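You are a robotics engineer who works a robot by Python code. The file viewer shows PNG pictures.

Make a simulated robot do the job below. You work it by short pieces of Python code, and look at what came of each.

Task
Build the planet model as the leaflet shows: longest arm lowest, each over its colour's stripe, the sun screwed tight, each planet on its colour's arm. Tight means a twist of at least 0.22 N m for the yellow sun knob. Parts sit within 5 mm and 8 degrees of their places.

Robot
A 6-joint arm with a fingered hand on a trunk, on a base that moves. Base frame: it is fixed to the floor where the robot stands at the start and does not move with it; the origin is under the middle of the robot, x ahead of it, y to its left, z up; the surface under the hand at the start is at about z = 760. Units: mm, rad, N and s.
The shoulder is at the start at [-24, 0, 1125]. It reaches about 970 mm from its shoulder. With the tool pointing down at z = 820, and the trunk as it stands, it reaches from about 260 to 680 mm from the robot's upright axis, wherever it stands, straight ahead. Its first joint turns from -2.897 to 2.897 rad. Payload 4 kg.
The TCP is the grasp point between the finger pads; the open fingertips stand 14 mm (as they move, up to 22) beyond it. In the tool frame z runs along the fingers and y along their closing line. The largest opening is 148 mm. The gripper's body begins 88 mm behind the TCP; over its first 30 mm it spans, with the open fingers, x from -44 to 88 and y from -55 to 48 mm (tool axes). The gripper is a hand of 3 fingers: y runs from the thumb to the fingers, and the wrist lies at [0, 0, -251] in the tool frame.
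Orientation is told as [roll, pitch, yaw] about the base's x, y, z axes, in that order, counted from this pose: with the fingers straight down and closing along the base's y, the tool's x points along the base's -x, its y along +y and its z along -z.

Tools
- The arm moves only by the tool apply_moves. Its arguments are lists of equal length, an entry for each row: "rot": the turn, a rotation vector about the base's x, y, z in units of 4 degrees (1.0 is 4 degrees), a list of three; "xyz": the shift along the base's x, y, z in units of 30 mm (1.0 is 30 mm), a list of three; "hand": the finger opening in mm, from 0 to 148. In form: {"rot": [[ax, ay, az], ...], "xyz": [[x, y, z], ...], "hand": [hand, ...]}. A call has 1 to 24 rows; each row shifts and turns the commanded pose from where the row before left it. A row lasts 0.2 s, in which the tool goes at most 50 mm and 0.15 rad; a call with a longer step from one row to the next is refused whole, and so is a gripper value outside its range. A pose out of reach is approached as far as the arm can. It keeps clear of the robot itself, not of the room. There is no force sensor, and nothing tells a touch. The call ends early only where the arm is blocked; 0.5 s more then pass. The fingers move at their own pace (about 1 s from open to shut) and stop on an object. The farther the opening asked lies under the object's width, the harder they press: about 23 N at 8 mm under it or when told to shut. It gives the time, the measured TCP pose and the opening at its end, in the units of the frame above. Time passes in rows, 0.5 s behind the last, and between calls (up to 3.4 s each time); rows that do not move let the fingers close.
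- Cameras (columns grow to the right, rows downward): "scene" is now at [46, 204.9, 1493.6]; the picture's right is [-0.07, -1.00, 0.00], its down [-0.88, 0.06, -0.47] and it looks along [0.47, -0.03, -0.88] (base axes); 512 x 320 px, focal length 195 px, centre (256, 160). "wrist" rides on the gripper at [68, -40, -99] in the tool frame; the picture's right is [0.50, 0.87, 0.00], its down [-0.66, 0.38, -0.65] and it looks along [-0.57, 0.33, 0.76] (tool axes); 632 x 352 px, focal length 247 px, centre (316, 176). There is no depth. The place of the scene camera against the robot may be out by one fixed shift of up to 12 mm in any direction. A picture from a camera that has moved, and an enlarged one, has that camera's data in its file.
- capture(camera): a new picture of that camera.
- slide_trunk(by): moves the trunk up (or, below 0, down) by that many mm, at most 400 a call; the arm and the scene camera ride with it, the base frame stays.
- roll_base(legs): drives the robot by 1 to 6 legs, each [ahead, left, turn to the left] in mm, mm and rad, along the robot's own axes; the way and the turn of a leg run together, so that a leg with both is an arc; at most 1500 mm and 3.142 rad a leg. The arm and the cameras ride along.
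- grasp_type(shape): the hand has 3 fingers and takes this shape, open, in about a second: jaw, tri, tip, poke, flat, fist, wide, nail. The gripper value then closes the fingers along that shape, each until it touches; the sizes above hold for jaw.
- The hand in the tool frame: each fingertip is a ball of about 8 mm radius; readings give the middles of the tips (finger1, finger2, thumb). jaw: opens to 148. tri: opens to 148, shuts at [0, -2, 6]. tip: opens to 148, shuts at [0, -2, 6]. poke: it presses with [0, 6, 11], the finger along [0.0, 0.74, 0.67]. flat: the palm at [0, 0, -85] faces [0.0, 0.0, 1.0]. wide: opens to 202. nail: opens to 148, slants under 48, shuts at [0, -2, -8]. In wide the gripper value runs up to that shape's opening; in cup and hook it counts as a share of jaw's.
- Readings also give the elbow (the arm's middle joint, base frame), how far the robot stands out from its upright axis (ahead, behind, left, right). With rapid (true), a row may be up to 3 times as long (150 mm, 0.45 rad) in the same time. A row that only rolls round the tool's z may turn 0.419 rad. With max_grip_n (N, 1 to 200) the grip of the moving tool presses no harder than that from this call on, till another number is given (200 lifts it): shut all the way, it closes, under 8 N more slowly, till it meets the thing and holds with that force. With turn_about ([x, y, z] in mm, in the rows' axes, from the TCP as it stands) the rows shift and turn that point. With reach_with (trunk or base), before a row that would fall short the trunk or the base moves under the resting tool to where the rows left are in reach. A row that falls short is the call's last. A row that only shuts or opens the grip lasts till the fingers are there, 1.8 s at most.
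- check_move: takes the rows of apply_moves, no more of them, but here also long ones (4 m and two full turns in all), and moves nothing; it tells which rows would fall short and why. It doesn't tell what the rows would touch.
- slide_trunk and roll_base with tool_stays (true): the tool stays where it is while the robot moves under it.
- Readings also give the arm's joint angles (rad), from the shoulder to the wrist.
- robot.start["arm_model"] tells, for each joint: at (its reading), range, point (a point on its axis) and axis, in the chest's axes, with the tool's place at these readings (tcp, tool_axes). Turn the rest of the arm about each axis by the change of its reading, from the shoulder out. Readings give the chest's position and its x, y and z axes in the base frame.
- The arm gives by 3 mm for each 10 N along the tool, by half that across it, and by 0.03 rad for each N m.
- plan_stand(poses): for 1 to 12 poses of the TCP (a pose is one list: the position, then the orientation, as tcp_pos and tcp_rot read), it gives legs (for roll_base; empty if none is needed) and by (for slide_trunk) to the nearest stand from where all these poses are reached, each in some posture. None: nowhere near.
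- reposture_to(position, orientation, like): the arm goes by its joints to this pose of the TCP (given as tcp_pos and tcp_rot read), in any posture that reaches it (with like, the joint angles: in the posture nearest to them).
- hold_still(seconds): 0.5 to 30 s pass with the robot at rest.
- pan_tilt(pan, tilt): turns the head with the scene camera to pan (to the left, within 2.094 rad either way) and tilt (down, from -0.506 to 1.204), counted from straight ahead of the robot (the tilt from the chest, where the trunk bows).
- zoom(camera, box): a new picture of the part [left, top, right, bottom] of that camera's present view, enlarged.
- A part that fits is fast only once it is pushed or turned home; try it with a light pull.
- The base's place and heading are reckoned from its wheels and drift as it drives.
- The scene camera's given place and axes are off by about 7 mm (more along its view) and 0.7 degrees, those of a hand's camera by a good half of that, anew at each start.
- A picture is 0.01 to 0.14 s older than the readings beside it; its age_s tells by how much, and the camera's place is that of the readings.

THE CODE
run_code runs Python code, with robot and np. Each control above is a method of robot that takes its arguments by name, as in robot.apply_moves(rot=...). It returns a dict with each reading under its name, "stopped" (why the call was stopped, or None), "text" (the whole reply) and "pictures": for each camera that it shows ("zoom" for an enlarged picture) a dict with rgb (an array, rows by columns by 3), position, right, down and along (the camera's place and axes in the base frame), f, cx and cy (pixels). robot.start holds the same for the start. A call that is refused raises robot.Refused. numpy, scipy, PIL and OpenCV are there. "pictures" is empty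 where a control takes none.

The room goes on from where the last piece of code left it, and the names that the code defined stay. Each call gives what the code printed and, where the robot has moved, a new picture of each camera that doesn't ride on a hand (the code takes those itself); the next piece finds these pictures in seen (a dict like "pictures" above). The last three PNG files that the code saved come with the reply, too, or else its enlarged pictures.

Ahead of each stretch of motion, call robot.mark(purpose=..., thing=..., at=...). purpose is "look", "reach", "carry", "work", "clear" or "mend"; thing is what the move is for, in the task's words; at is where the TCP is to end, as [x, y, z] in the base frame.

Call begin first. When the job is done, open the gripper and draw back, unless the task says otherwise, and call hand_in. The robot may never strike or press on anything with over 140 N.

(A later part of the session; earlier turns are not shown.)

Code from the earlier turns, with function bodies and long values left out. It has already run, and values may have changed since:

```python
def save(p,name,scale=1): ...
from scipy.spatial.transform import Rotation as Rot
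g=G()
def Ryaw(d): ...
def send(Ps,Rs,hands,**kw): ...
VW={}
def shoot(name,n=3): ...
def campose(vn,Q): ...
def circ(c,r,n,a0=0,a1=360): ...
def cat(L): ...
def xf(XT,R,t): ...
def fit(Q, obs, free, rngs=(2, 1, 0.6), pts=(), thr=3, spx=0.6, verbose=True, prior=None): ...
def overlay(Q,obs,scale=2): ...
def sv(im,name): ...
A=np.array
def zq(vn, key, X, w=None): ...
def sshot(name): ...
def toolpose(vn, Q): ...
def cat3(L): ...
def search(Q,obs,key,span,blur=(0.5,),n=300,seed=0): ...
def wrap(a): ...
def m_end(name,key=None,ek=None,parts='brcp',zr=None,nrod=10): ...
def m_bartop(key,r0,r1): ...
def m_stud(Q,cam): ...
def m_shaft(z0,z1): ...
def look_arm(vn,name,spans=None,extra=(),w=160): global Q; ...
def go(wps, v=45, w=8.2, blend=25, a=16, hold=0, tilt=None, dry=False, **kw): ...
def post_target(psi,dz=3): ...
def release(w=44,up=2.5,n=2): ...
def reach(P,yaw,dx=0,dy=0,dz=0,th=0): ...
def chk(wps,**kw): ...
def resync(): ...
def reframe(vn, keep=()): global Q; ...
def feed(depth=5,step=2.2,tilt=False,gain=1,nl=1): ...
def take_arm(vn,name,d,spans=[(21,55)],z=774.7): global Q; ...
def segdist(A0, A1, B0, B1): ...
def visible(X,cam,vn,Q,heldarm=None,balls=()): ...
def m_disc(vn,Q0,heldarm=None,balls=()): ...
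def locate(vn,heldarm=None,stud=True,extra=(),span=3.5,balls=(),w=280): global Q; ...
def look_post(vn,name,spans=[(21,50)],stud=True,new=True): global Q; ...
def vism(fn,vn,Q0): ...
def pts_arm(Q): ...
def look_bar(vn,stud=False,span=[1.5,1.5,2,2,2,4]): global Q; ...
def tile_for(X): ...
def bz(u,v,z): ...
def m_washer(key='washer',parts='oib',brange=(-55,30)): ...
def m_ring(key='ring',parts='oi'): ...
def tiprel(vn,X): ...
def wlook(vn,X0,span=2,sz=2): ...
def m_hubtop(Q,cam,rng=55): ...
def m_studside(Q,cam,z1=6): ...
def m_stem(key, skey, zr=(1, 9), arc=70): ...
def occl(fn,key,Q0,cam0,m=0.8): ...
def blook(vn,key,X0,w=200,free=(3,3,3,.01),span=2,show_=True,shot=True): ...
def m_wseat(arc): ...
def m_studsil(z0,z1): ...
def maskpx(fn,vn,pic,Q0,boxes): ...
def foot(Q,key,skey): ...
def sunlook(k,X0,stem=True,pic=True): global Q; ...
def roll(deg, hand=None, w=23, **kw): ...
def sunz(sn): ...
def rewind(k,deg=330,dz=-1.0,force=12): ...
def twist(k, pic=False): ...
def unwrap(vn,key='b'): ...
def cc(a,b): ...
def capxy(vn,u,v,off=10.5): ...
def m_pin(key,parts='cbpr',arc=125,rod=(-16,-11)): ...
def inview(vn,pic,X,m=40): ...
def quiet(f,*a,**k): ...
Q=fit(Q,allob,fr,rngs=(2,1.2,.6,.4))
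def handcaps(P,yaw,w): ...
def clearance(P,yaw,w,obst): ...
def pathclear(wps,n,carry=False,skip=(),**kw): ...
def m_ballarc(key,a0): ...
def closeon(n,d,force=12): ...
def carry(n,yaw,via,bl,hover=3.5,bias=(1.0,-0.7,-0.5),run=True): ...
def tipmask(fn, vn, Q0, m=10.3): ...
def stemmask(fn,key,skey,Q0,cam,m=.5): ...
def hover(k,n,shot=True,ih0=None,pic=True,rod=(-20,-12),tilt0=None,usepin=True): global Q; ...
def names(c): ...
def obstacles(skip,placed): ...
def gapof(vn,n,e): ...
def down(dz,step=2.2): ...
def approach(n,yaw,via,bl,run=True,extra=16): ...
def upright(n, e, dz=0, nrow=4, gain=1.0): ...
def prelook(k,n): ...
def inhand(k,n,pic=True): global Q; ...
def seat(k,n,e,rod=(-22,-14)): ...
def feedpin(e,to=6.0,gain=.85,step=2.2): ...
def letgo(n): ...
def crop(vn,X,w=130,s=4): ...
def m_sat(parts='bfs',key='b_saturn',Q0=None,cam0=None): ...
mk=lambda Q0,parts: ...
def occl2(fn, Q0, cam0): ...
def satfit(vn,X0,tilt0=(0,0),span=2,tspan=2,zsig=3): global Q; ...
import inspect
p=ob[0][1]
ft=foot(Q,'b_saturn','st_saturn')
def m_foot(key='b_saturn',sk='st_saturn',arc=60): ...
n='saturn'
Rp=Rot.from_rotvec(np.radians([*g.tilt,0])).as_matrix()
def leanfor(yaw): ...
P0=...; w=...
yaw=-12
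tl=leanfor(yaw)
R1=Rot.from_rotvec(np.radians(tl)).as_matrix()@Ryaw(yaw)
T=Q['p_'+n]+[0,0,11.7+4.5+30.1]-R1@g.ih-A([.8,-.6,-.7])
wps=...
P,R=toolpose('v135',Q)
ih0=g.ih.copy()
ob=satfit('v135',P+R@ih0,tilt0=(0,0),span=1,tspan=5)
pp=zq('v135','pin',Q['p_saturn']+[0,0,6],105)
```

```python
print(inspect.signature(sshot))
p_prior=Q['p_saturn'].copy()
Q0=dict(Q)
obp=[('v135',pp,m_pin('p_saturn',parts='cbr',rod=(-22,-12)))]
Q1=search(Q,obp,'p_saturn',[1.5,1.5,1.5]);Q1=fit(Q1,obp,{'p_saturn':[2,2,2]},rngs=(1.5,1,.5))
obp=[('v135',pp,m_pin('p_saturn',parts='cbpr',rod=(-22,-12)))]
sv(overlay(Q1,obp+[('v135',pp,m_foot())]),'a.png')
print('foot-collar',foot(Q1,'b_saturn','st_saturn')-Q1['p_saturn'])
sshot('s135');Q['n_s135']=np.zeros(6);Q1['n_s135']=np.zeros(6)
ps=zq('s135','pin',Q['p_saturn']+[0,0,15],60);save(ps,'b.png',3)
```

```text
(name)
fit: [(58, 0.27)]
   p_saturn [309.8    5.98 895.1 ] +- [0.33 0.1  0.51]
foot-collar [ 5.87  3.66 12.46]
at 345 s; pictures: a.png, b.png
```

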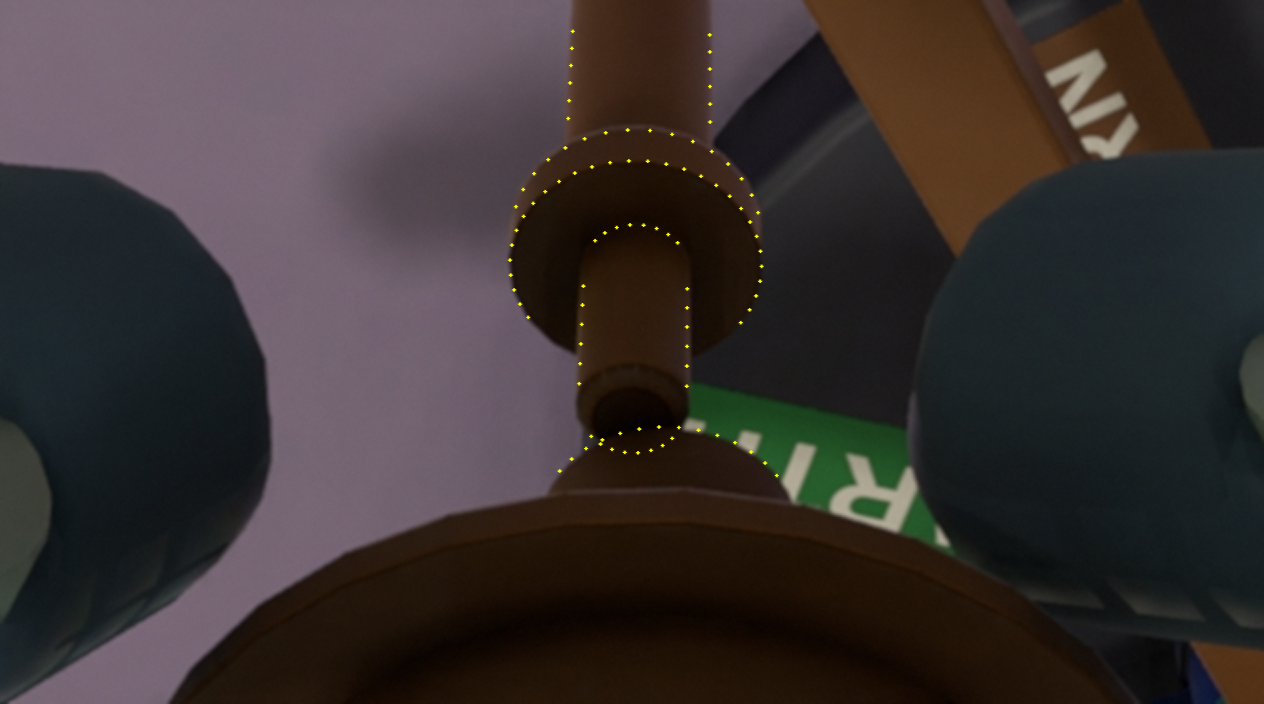

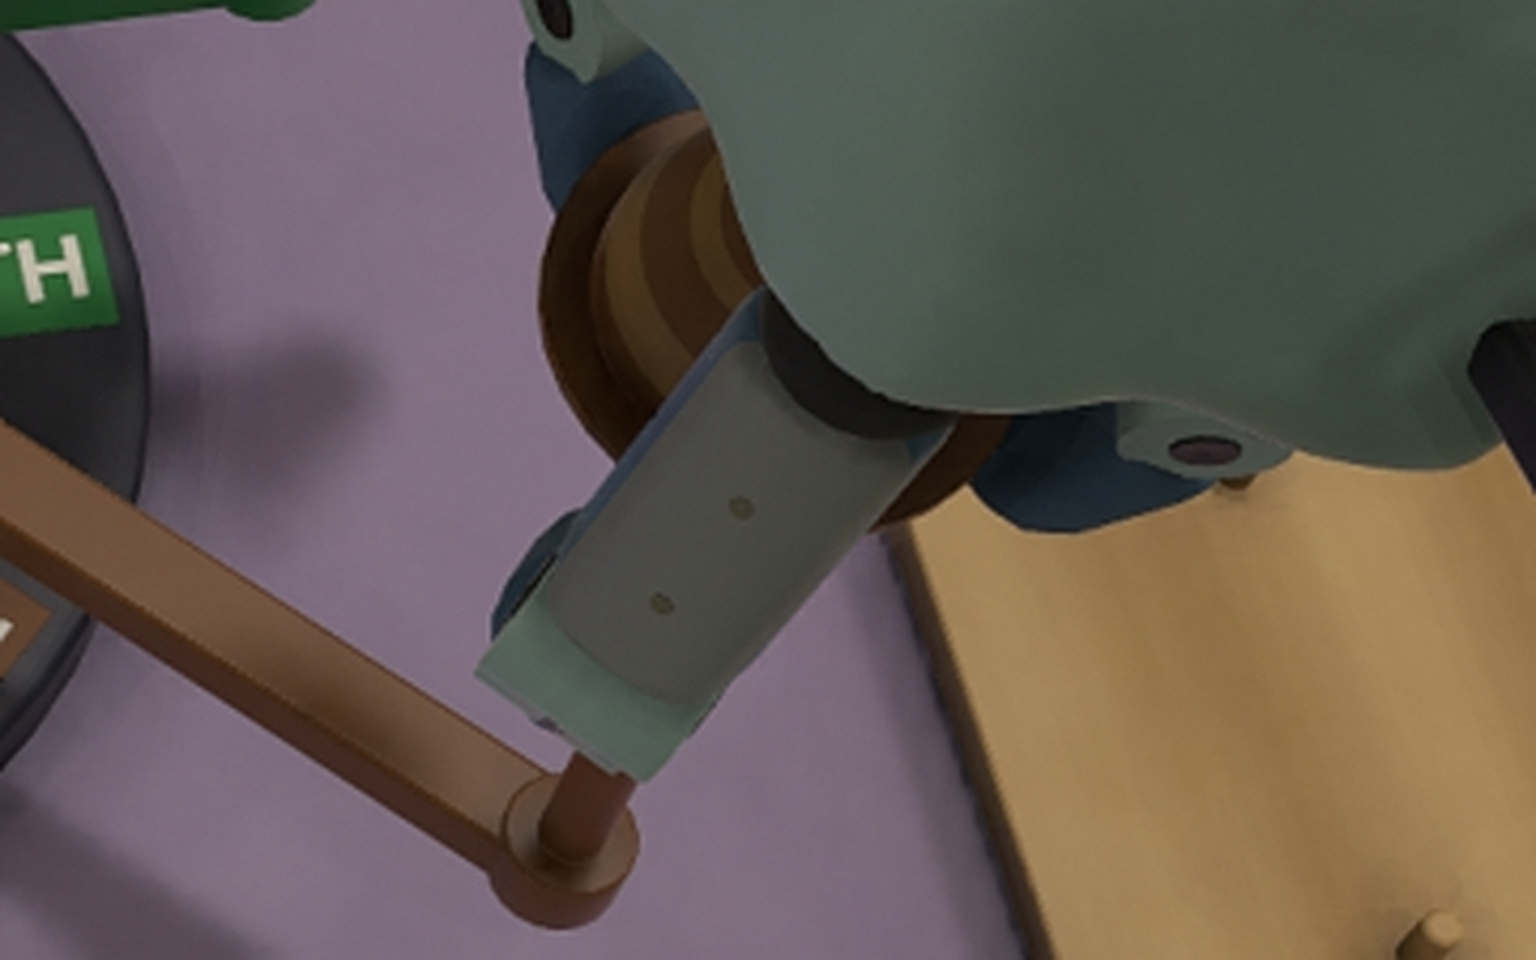

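```python
Q=Q1
robot.mark(purpose='mend',thing='saturn planet',at=[float(g.P[0]-2),float(g.P[1]-1),float(g.P[2]+3)])
P0=g.P.copy();d=A([-2,-1,3.])
send([P0+d*.5,P0+d,P0+d,P0+d],[g.R]*4,[14]*4,max_grip_n=10)
def satlook(k,tspan=6,span=1.5,pin=True):
    global Q,pp
    vn='v%d'%k;shoot(vn,0);Q['n_'+vn]=np.zeros(6);P,R=toolpose(vn,Q);ih0=g.ih.copy()
    ob=satfit(vn,P+R@ih0,tilt0=tuple(g.tilt),span=span,tspan=tspan)
    sv(overlay(Q,ob+[(vn,ob[0][1],m_foot())]),'a.png')
    pp=zq(vn,'pin',Q['p_saturn']+[0,0,6],105)
    obp=[(vn,pp,m_pin('p_saturn',parts='cbr',rod=(-22,-12),arc=100))]
    if pin:
        Q=search(Q,obp,'p_saturn',[1.2,1.2,.3]);Q['p_saturn'][2]=895.25;Q=fit(Q,obp,{'p_saturn':[2,2,.4]},rngs=(1.5,1,.5))
    sv(overlay(Q,obp+[(vn,pp,m_foot())]),'b.png')
    e=foot(Q,'b_saturn','st_saturn')-Q['p_saturn'];print('foot-collar',e);return e
g.ih=A([0,2.5,-15.5]);e=satlook(136,span=2.5)
```

```text
t 346.0 tcp [310.5, 3.9, 929.6] [0.057, -0.129, -0.219] err [ 0.05  0.15 -0.19] w 19.6 stop None
   tips [[11.6, 5.1, 2.7], [-10.0, 5.5, 2.7], [0.4, -13.4, 3.1]] q [-0.185, -0.297, 0.0, 2.377, -0.047, 0.724, -1.155] chest [-37.9, -45.7, 1002.2] xy [31.7, -44.5, -0.012]
fit: [(84, 0.83)]
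   b_saturn [309.44   6.46 947.56  18.99  -1.81 -14.35] +- [0.2  0.07 0.13 0.   0.28 0.31]
in tool [ -0.04   4.9  -19.54] tilt [ -1.81 -14.35] tool-cmd [ 0.59 -1.55 -1.86]
fit: [(58, 0.33)]
   p_saturn [309.93   5.38 895.32] +- [0.24 0.07 0.36]
foot-collar [ 6.96  0.14 23.11]
at 346 s; pictures: scene, a.png, b.png
```

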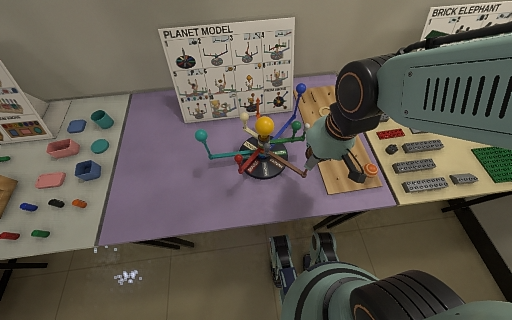

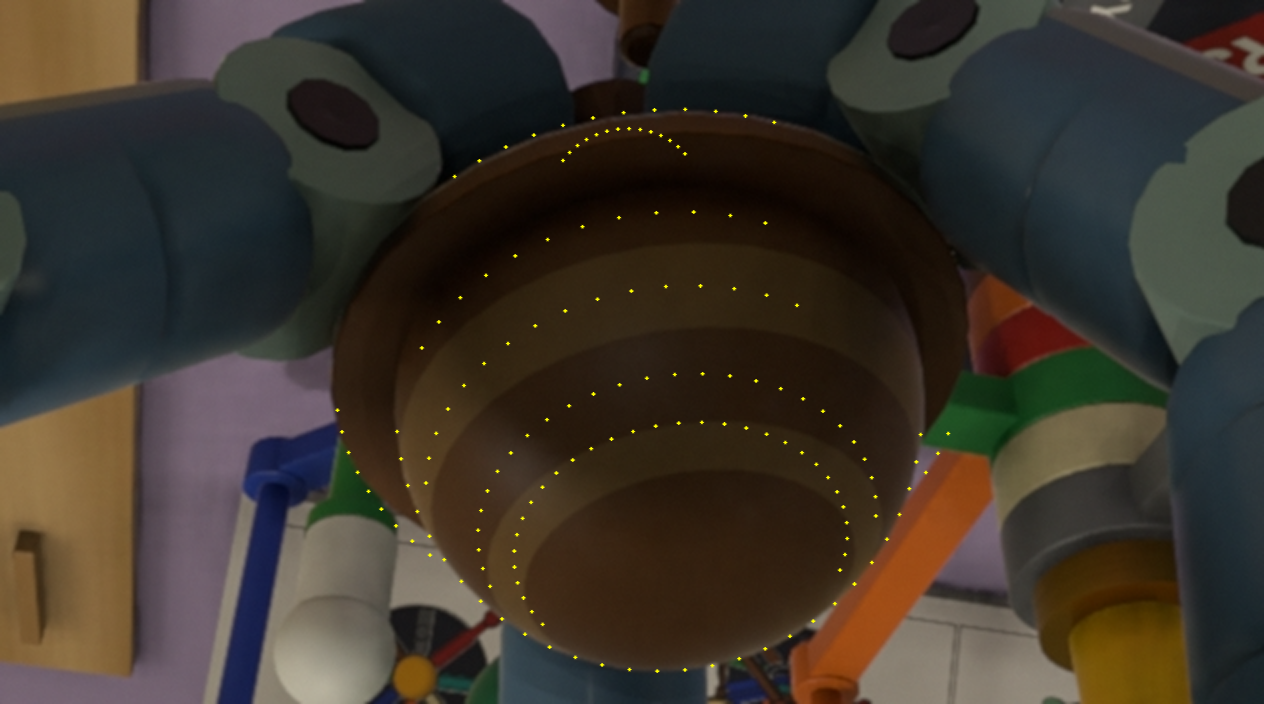

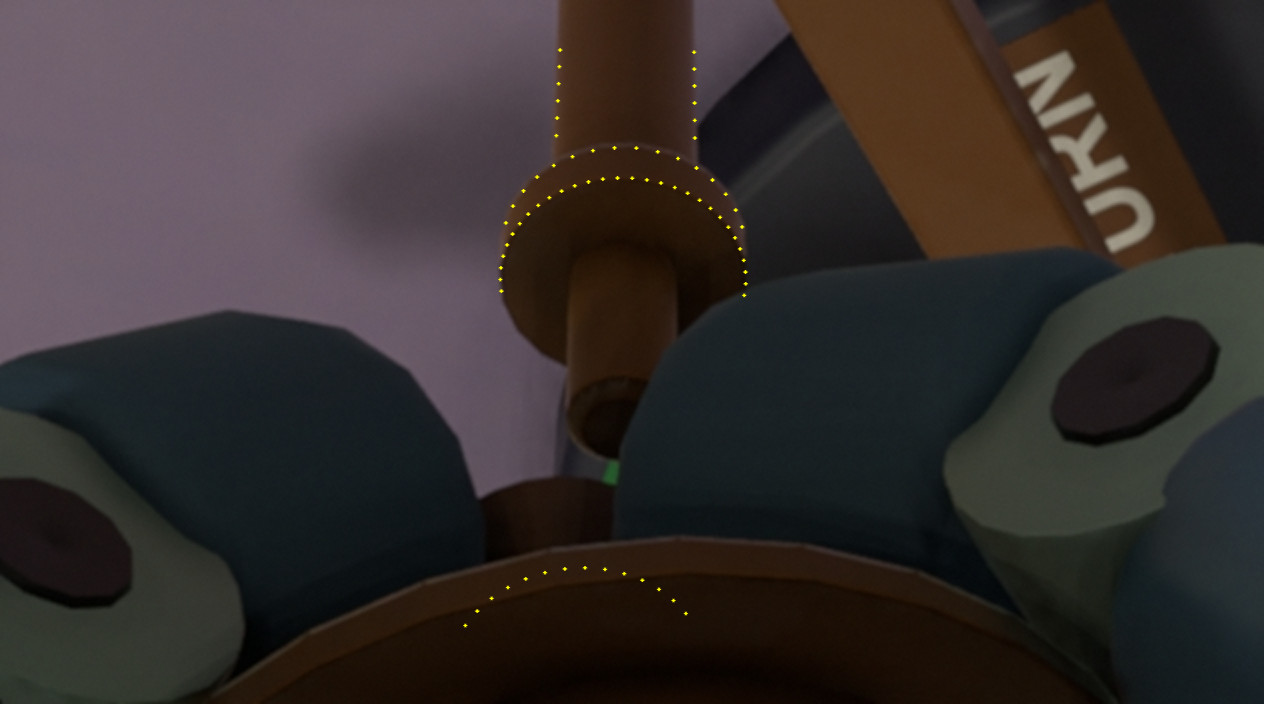

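```python
import io,contextlib,re
def satmulti(vn,X0,t0s,span=1.2):
    global Q
    Q['b_saturn']=np.r_[X0,18.99,0,0];cw=campose(vn,Q)[0];p=zq(vn,'b',A(X0),190);best=None
    mk=lambda Q0:[(vn,p,tipmask(m_sat('bfs',Q0=Q0,cam0=cw),vn,Q0))]
    for t0 in t0s:
        Q2=dict(Q);Q2['b_saturn']=np.r_[X0,18.99,t0]
        Q2=search(Q2,mk(Q2),'b_saturn',[span,span,span,.001,3,3],blur=(3,1),n=600)
        Q2=quiet(fit,Q2,mk(Q2),{'b_saturn':[3,3,3,.001,5,5]},rngs=(2,1,.6));s=io.StringIO()
        with contextlib.redirect_stdout(s): Q2=fit(Q2,mk(Q2),{'b_saturn':[3,3,3,.001,5,5]},rngs=(1,.6))
        m=re.search(r'\((\d+), ([\d.]+)\)',s.getvalue());N,rs=int(m[1]),float(m[2])
        if best is None or N/rs>best[0]: best=(N/rs,N,rs,Q2)
        if rs<.3 and N>110: break
    Q=best[3];P,R=toolpose(vn,Q);g.ih=R.T@(Q['b_saturn'][:3]-P);g.tilt=Q['b_saturn'][4:].copy();print(best[1:3],Q['b_saturn'],'in tool',g.ih,'tilt',g.tilt);return mk(Q)
ob=satmulti('v136',Q['b_saturn'][:3].copy(),[(-4,-6),(-8,-6),(-4,-2),(-8,-10),(0,-6)])
sv(overlay(Q,ob+[('v136',ob[0][1],m_foot())]),'a.png')
sv(overlay(Q,[('v136',pp,m_pin('p_saturn',parts='cbpr',rod=(-22,-12),arc=100)),('v136',pp,m_foot())]),'b.png')
e=foot(Q,'b_saturn','st_saturn')-Q['p_saturn'];print(e)
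P,R=toolpose('v136',Q);print('foot in tool',R.T@(foot(Q,'b_saturn','st_saturn')-P))
```

```text
(131, 0.24) [308.59   6.2  947.99  18.99  -6.85  -5.73] in tool [  0.67   4.48 -20.09] tilt [-6.85 -5.73]
[ 1.65 -2.76 22.95]
foot in tool [ 0.79 -0.    9.66]
at 346 s; pictures: a.png, b.png
```

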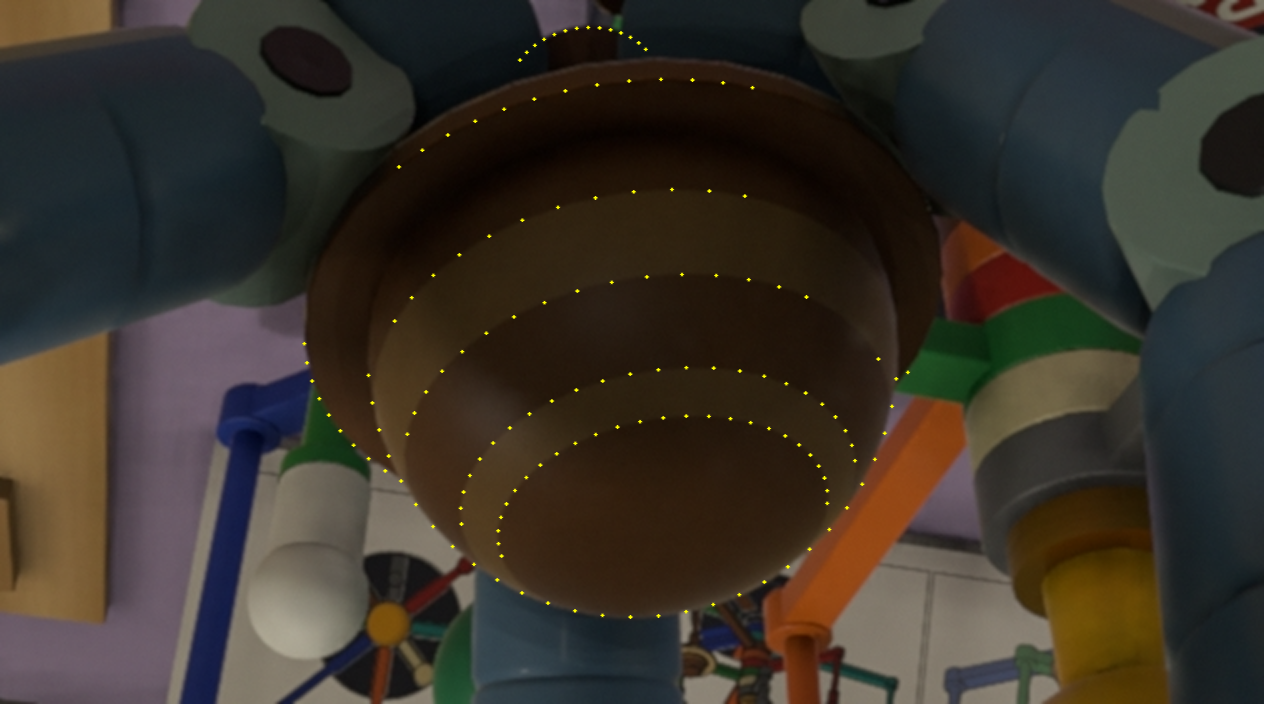

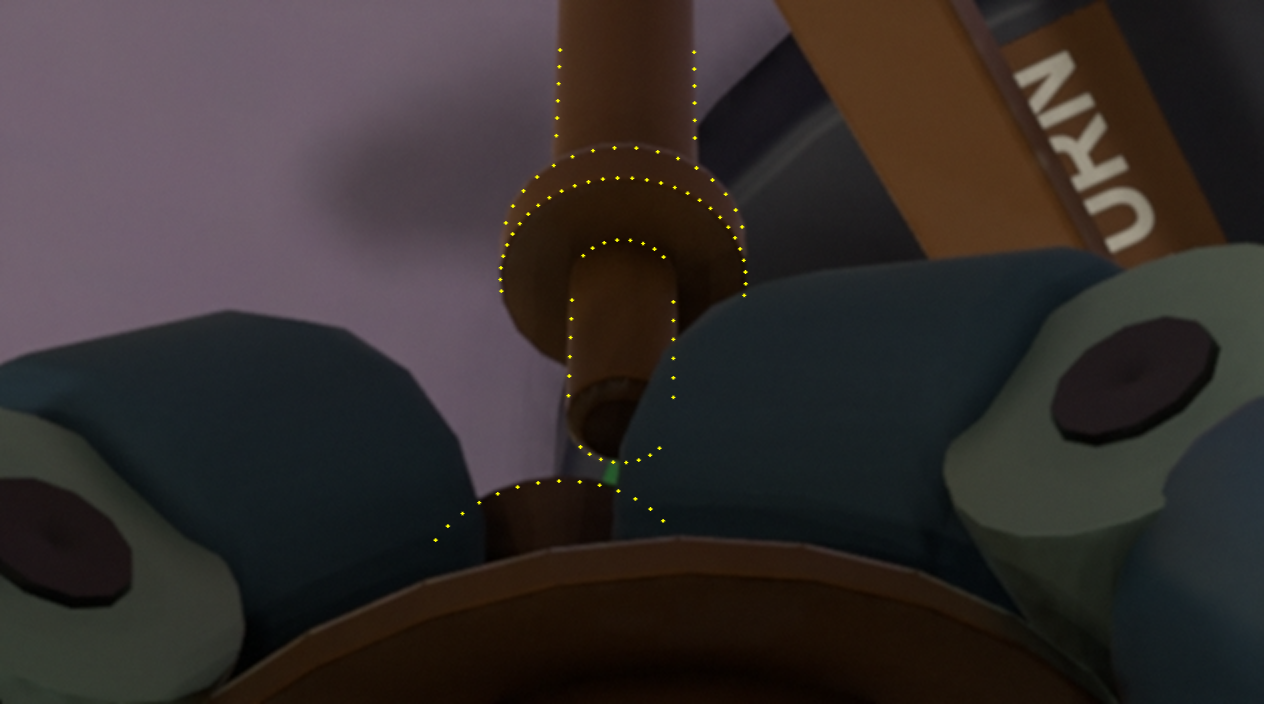

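```python
def footto(e,target,lean=True,nrow=4,gain=1.):
    P0=g.P.copy();R_=g.R.copy();tl=np.radians([*g.tilt,0])*(1 if lean else 0)
    lever=g.R@g.ih+Rot.from_rotvec(np.radians([*g.tilt,0])).apply([0,0,-Q['st_'+n][1]]);dR=lambda s:Rot.from_rotvec(-tl*s).as_matrix()
    d=(A(target,float)-e)*[gain,gain,1];ss=[(1-np.cos(np.pi*(i+1)/nrow))/2*.5+.5*(i+1)/nrow for i in range(nrow)]
    send([P0+d*s-(dR(s)@lever-lever) for s in ss],[dR(s)@R_ for s in ss],[g.hand]*nrow);g.tilt=g.tilt-np.degrees(tl[:2])
robot.mark(purpose='carry',thing='saturn planet',at=[float(g.P[0]-1.6),float(g.P[1]+1.5),float(g.P[2]-23)])
footto(e,[0,0,14.3],nrow=4)
def satlook(k,pin=True,t0s=None):
    global Q,pp
    vn='v%d'%k;shoot(vn,0);Q['n_'+vn]=np.zeros(6);P,R=toolpose(vn,Q);t=g.tilt
    ob=satmulti(vn,P+R@g.ih,t0s or [t,t+[3,0],t-[3,0],t+[0,4],t-[0,4]],span=.8)
    sv(overlay(Q,ob+[(vn,ob[0][1],m_foot())]),'a.png')
    pp=zq(vn,'pin',Q['p_saturn']+[0,0,2],105)
    mk=lambda Q0:[(vn,pp,tipmask(m_pin('p_saturn',parts='cbr',rod=(-26,-12),arc=100),vn,Q0))]
    if pin:
        Q=search(Q,mk(Q),'p_saturn',[1.5,1.5,.05]);Q['p_saturn'][2]=895.25;Q=fit(Q,mk(Q),{'p_saturn':[2,2,.4]},rngs=(1.5,1,.5))
    sv(overlay(Q,mk(Q)+[(vn,pp,m_foot())]),'b.png')
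    e=foot(Q,'b_saturn','st_saturn')-Q['p_saturn'];print('foot-collar',e);return e
e=satlook(137)
```

```text
t 347.3 tcp [311.5, 5.9, 920.3] [0.156, -0.003, -0.226] err [ 1.74  0.54 -0.73] w 19.2 stop None
   tips [[11.4, 6.3, 2.4], [-9.7, 4.6, 3.4], [0.4, -13.4, 3.1]] q [-0.063, -0.225, 0.0, 2.33, 0.188, 0.801, -1.426] chest [-37.9, -45.7, 1002.2] xy [31.7, -44.5, -0.012]
(130, 0.27) [310.45   5.81 940.63  18.99   0.53   0.28] in tool [  0.87   4.5  -19.98] tilt [0.53 0.28]
fit: [(49, 0.3)]
   p_saturn [310.19   6.15 895.42] +- [0.22 0.11 0.37]
foot-collar [ 0.11 -0.06 15.12]
at 347 s; pictures: scene, a.png, b.png
```

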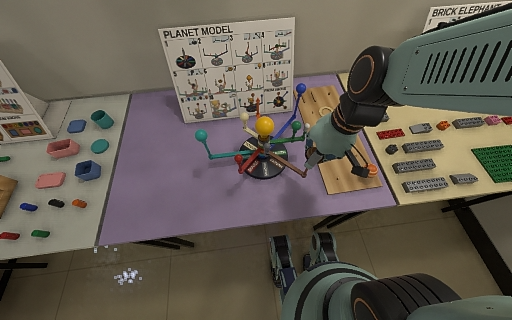

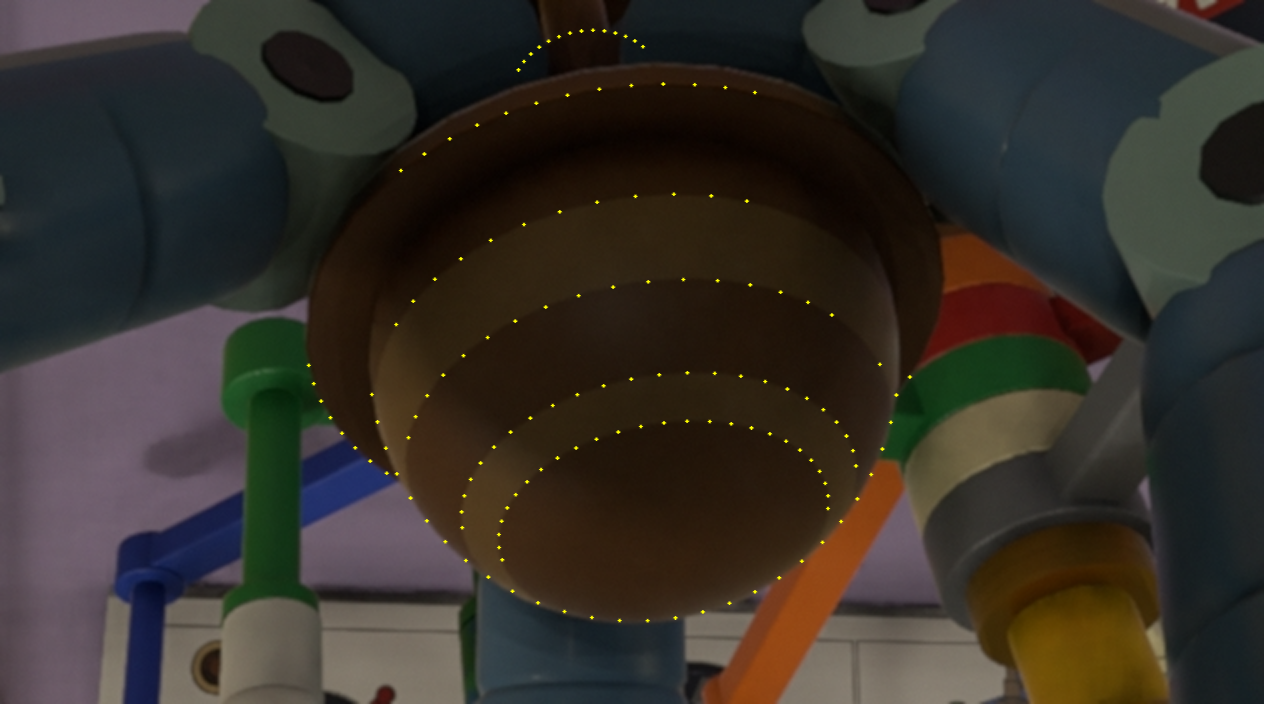

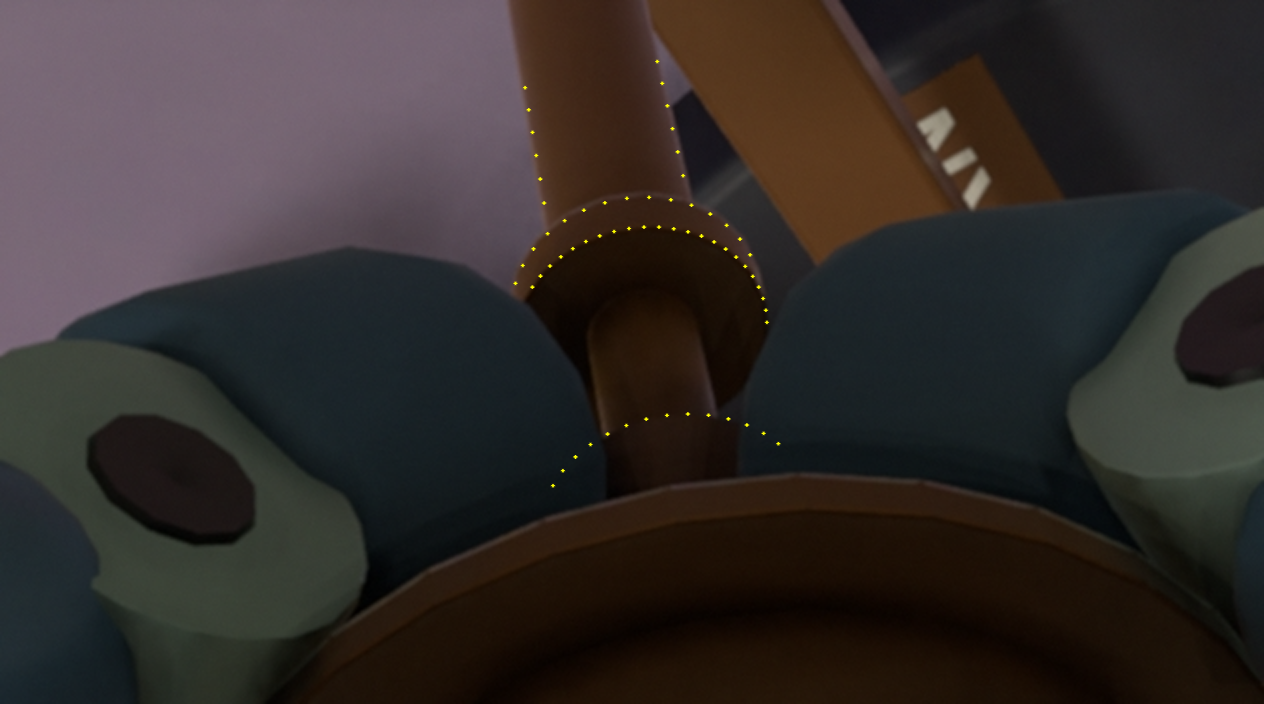

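```python
P0=g.P.copy();dz=e[2]-6
Ps=[P0+[-e[0],-e[1],-dz*s] for s in (.25,.5,.75,1)]
send(Ps,[g.R]*4,[g.hand]*4)
e=satlook(138)
```

```text
t 348.5 tcp [310.7, 6.6, 910.1] [0.154, -0.003, -0.226] err [ 1.05  1.18 -1.81] w 19.3 stop None
   tips [[11.4, 6.3, 2.4], [-10.4, 5.3, 2.9], [-0.1, -12.2, 3.5]] q [-0.065, -0.208, 0.0, 2.347, 0.195, 0.768, -1.433] chest [-37.9, -45.7, 1002.2] xy [31.7, -44.5, -0.012]
(131, 0.23) [309.89   7.01 931.4   18.99   0.56   0.21] in tool [  0.92   4.8  -20.22] tilt [0.56 0.21]
fit: [(25, 0.43)]
   p_saturn [310.35   7.15 895.37] +- [0.26 0.13 0.39]
foot-collar [-0.58  0.15  5.94]
at 349 s; pictures: scene, a.png, b.png
```

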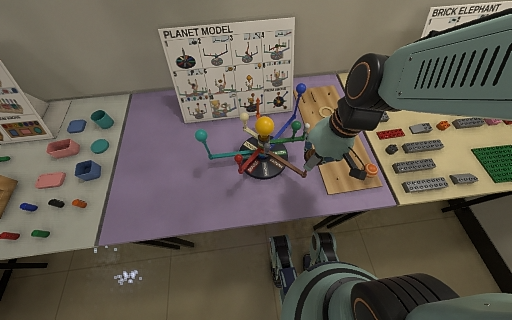

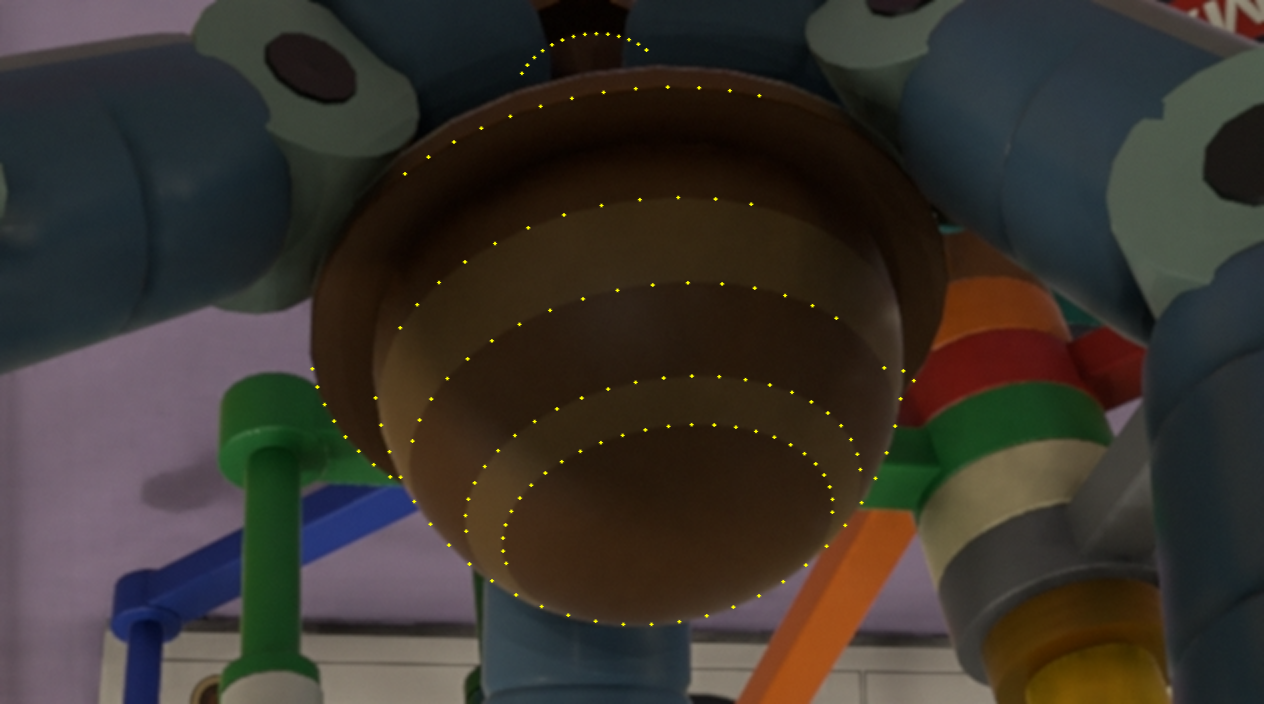

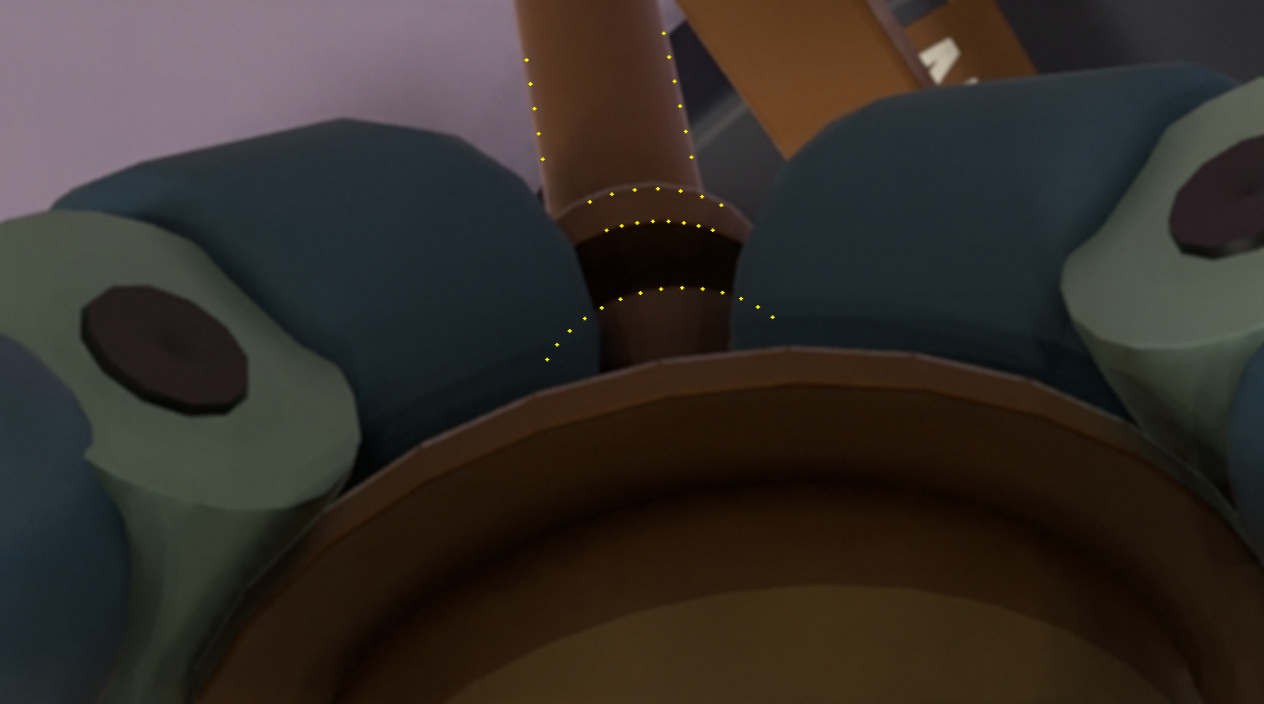

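```python
robot.mark(purpose='work',thing='saturn planet',at=[float(g.P[0]),float(g.P[1]),float(g.P[2]-6)])
down(5.7+2.0)
e=satlook(139,pin=False)
```

```text
t 349.8 tcp [310.0, 6.2, 904.6] [0.154, -0.004, -0.226] err [0.35 0.78 0.39] w 19.8 stop None
   tips [[11.4, 6.3, 2.4], [-10.4, 5.3, 2.9], [-0.1, -12.2, 3.5]] q [-0.066, -0.199, 0.0, 2.358, 0.199, 0.745, -1.436] chest [-38.0, -45.7, 1002.2] xy [31.7, -44.5, -0.012]
(130, 0.22) [309.12   6.6  924.51  18.99   0.53  -0.02] in tool [  0.93   4.87 -20.75] tilt [ 0.53 -0.02]
foot-collar [-1.22 -0.27 -0.96]
at 350 s; pictures: scene, a.png, b.png
```

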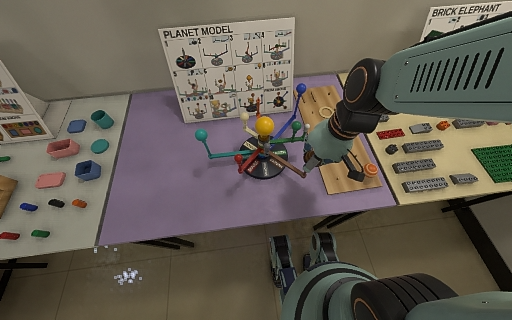

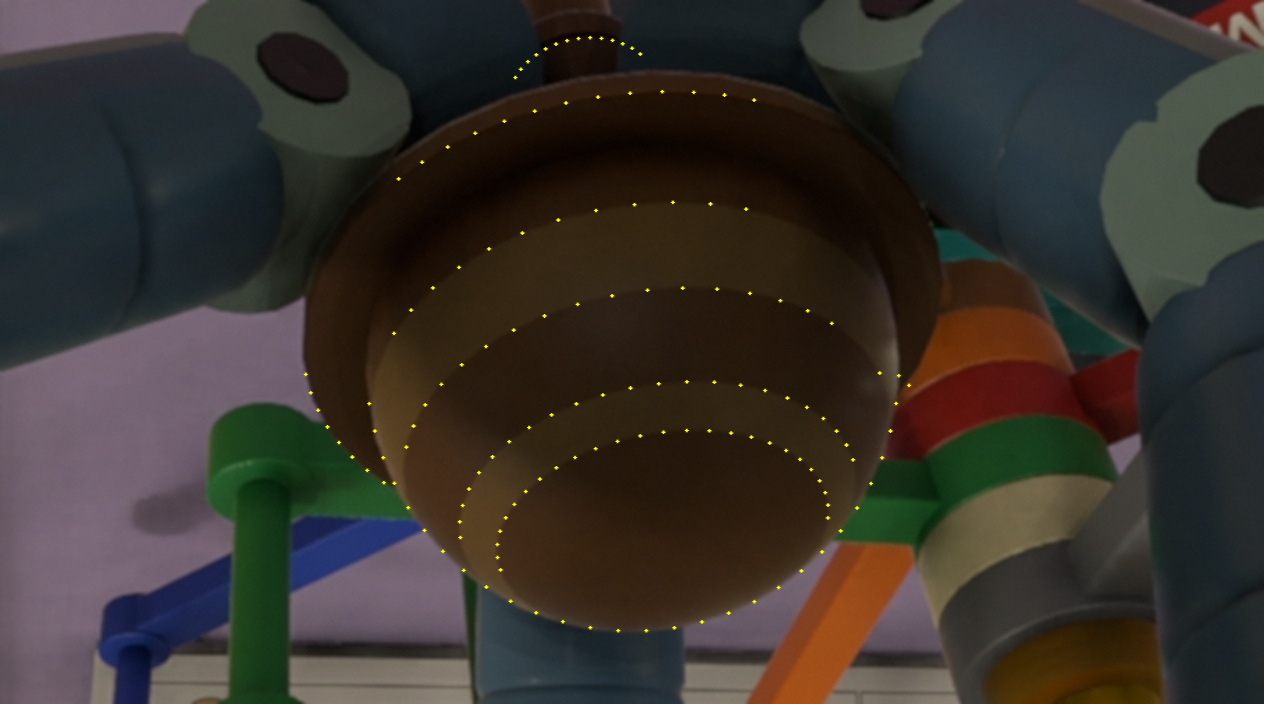

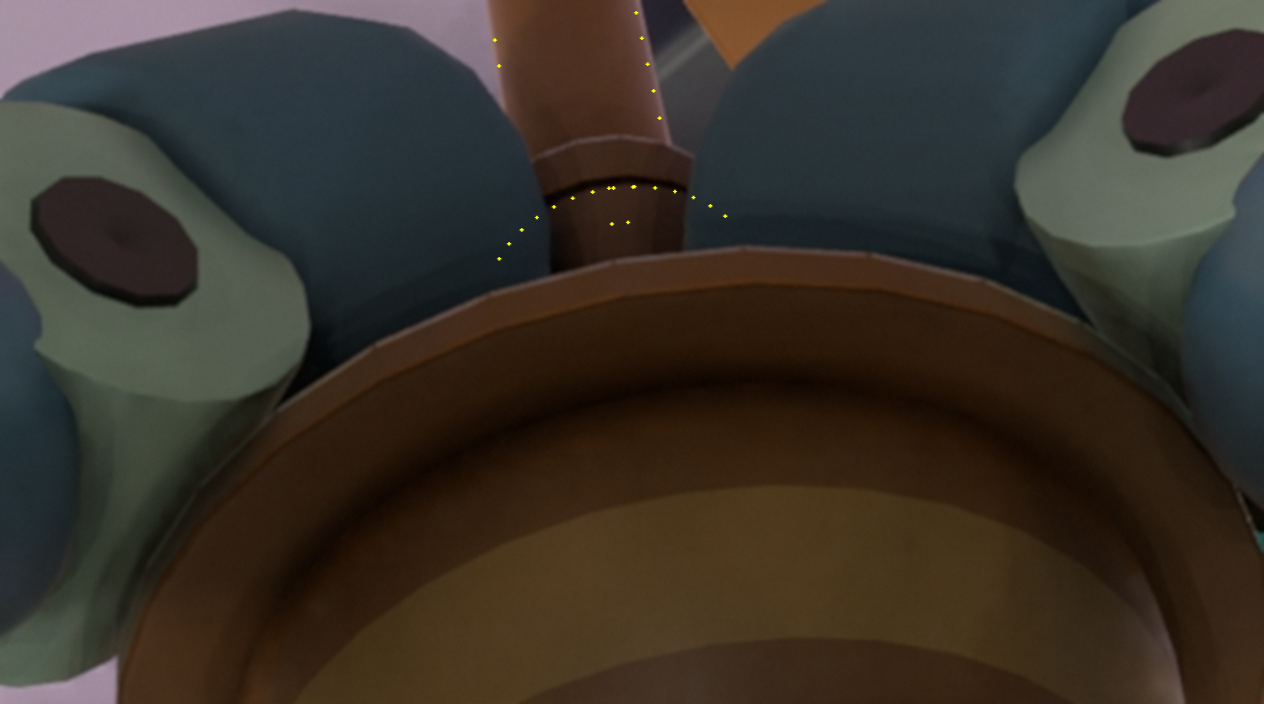

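```python
Q['p_saturn']=A([310.2,6.3,895.3])
robot.mark(purpose='clear',thing='saturn planet',at=[float(g.P[0]),float(g.P[1]),float(g.P[2]+60)])
w=64;send([g.P+[0,0,1.0]]*4,[g.R]*4,[w]*4);g.placed.append('saturn')
print(g.st['fingertips'])
n='jupiter'
via=[[310.0,6.0,966,g.yaw,w,22],[311,-120,950,-12,w],[311.7,-198,870,-12,w]]
ok=approach(n,-12,via,[14,60,25],run=False,extra=19)
shoot('v140',0);Q['n_v140']=np.zeros(6);save(VW['v140']['full'],'a.png',2);save(zq('v140','pin',Q['p_saturn']+[0,0,2],105),'b.png',2)
```

```text
t 351.3 tcp [310.0, 6.1, 904.2] [0.154, -0.003, -0.226] err [ 0.35  0.68 -1.01] w 63.0 stop None
   tips [[33.9, 20.1, 6.2], [-34.5, 18.8, 5.1], [0.7, -39.3, 6.0]] q [-0.066, -0.197, 0.0, 2.36, 0.199, 0.745, -1.438] chest [-37.9, -45.7, 1002.2] xy [31.7, -44.5, -0.012]
[[33.9, 20.1, 6.2], [-34.5, 18.8, 5.1], [0.7, -39.3, 6.0]]
clearance (np.float64(6.0), 'saturn', array([310.,   6., 931., -12.])) rows 14
14 every row is in reach
at 351 s; pictures: scene, a.png, b.png
```

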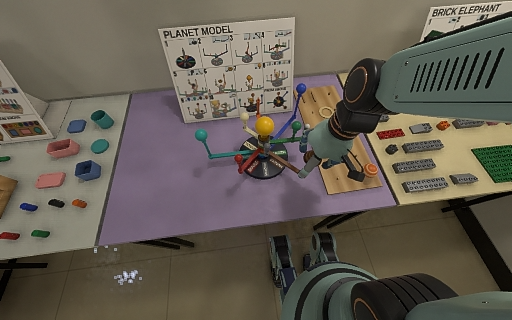

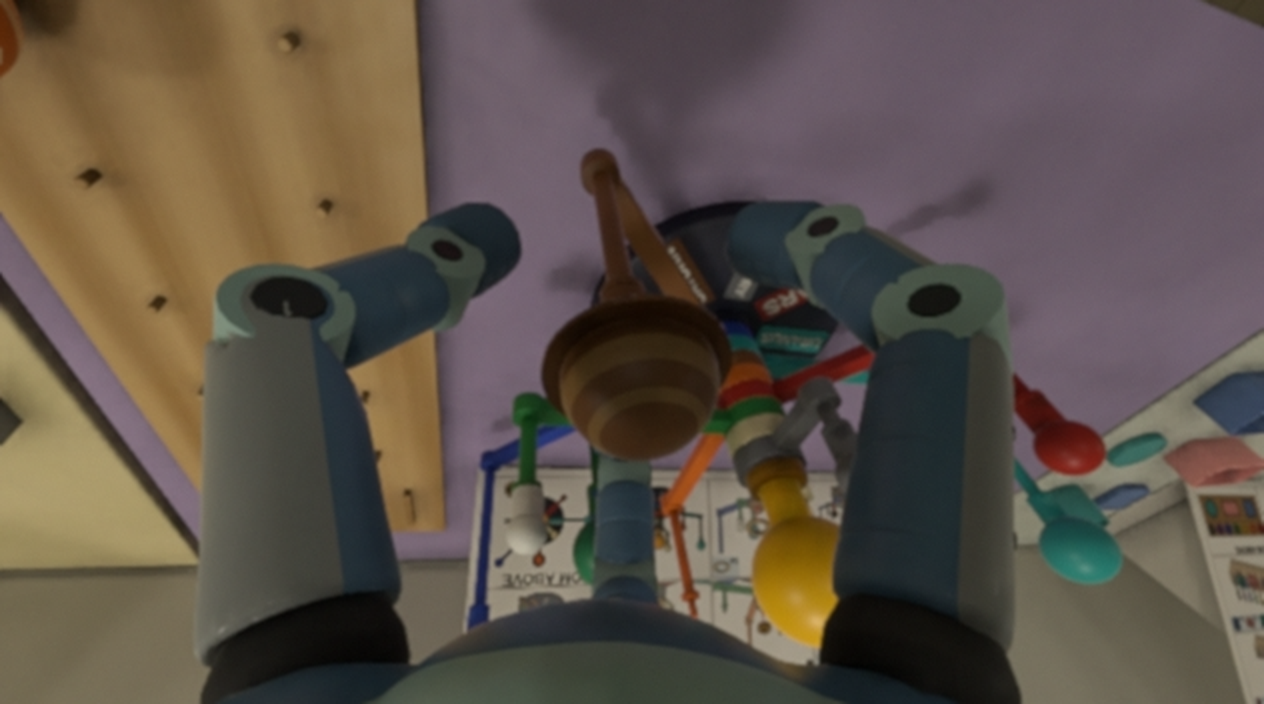

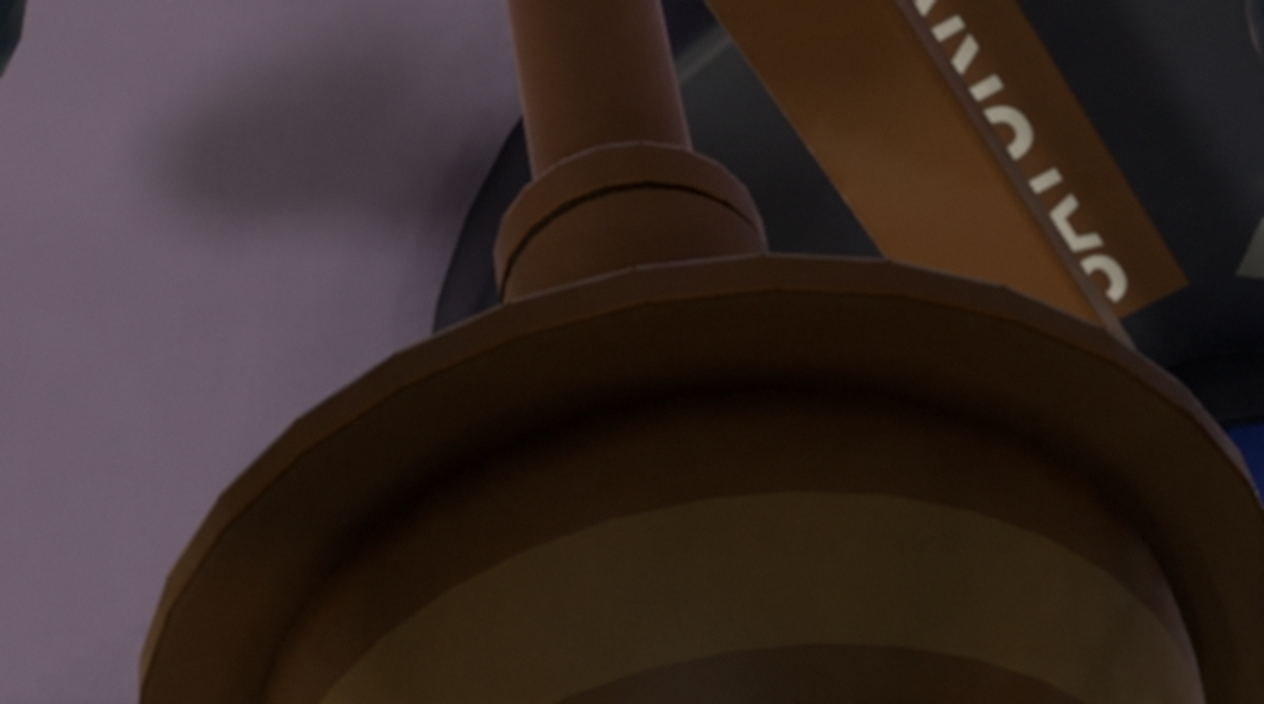

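```python
ok=approach(n,-12,via,[14,60,25],run=True,extra=19)
d=prelook(141,n);print(d)
```

```text
clearance (np.float64(6.0), 'saturn', array([310.,   6., 931., -12.])) rows 14
14 every row is in reach
t 354.6 tcp [312.5, -199.9, 808.5] [0.003, 0.005, -0.219] err [ 0.8   0.49 -0.33] w 64.3 stop None
   tips [[35.2, 19.8, 6.1], [-34.5, 18.8, 5.1], [0.5, -39.7, 6.2]] q [0.461, 0.138, 0.0, 2.306, 0.178, 0.531, -1.972] chest [-38.0, -45.7, 1002.2] xy [31.7, -44.5, -0.012]
depth votes (z, xy, r) mm [0.   0.05 1.37] r 22.712312478569604 in tool [ 0.61 -1.5   4.2 ] tool-cmd [ 1.76 -1.1  -1.35]
[-1.6 -1.9  1.3]
at 355 s; pictures: scene, a.png
```

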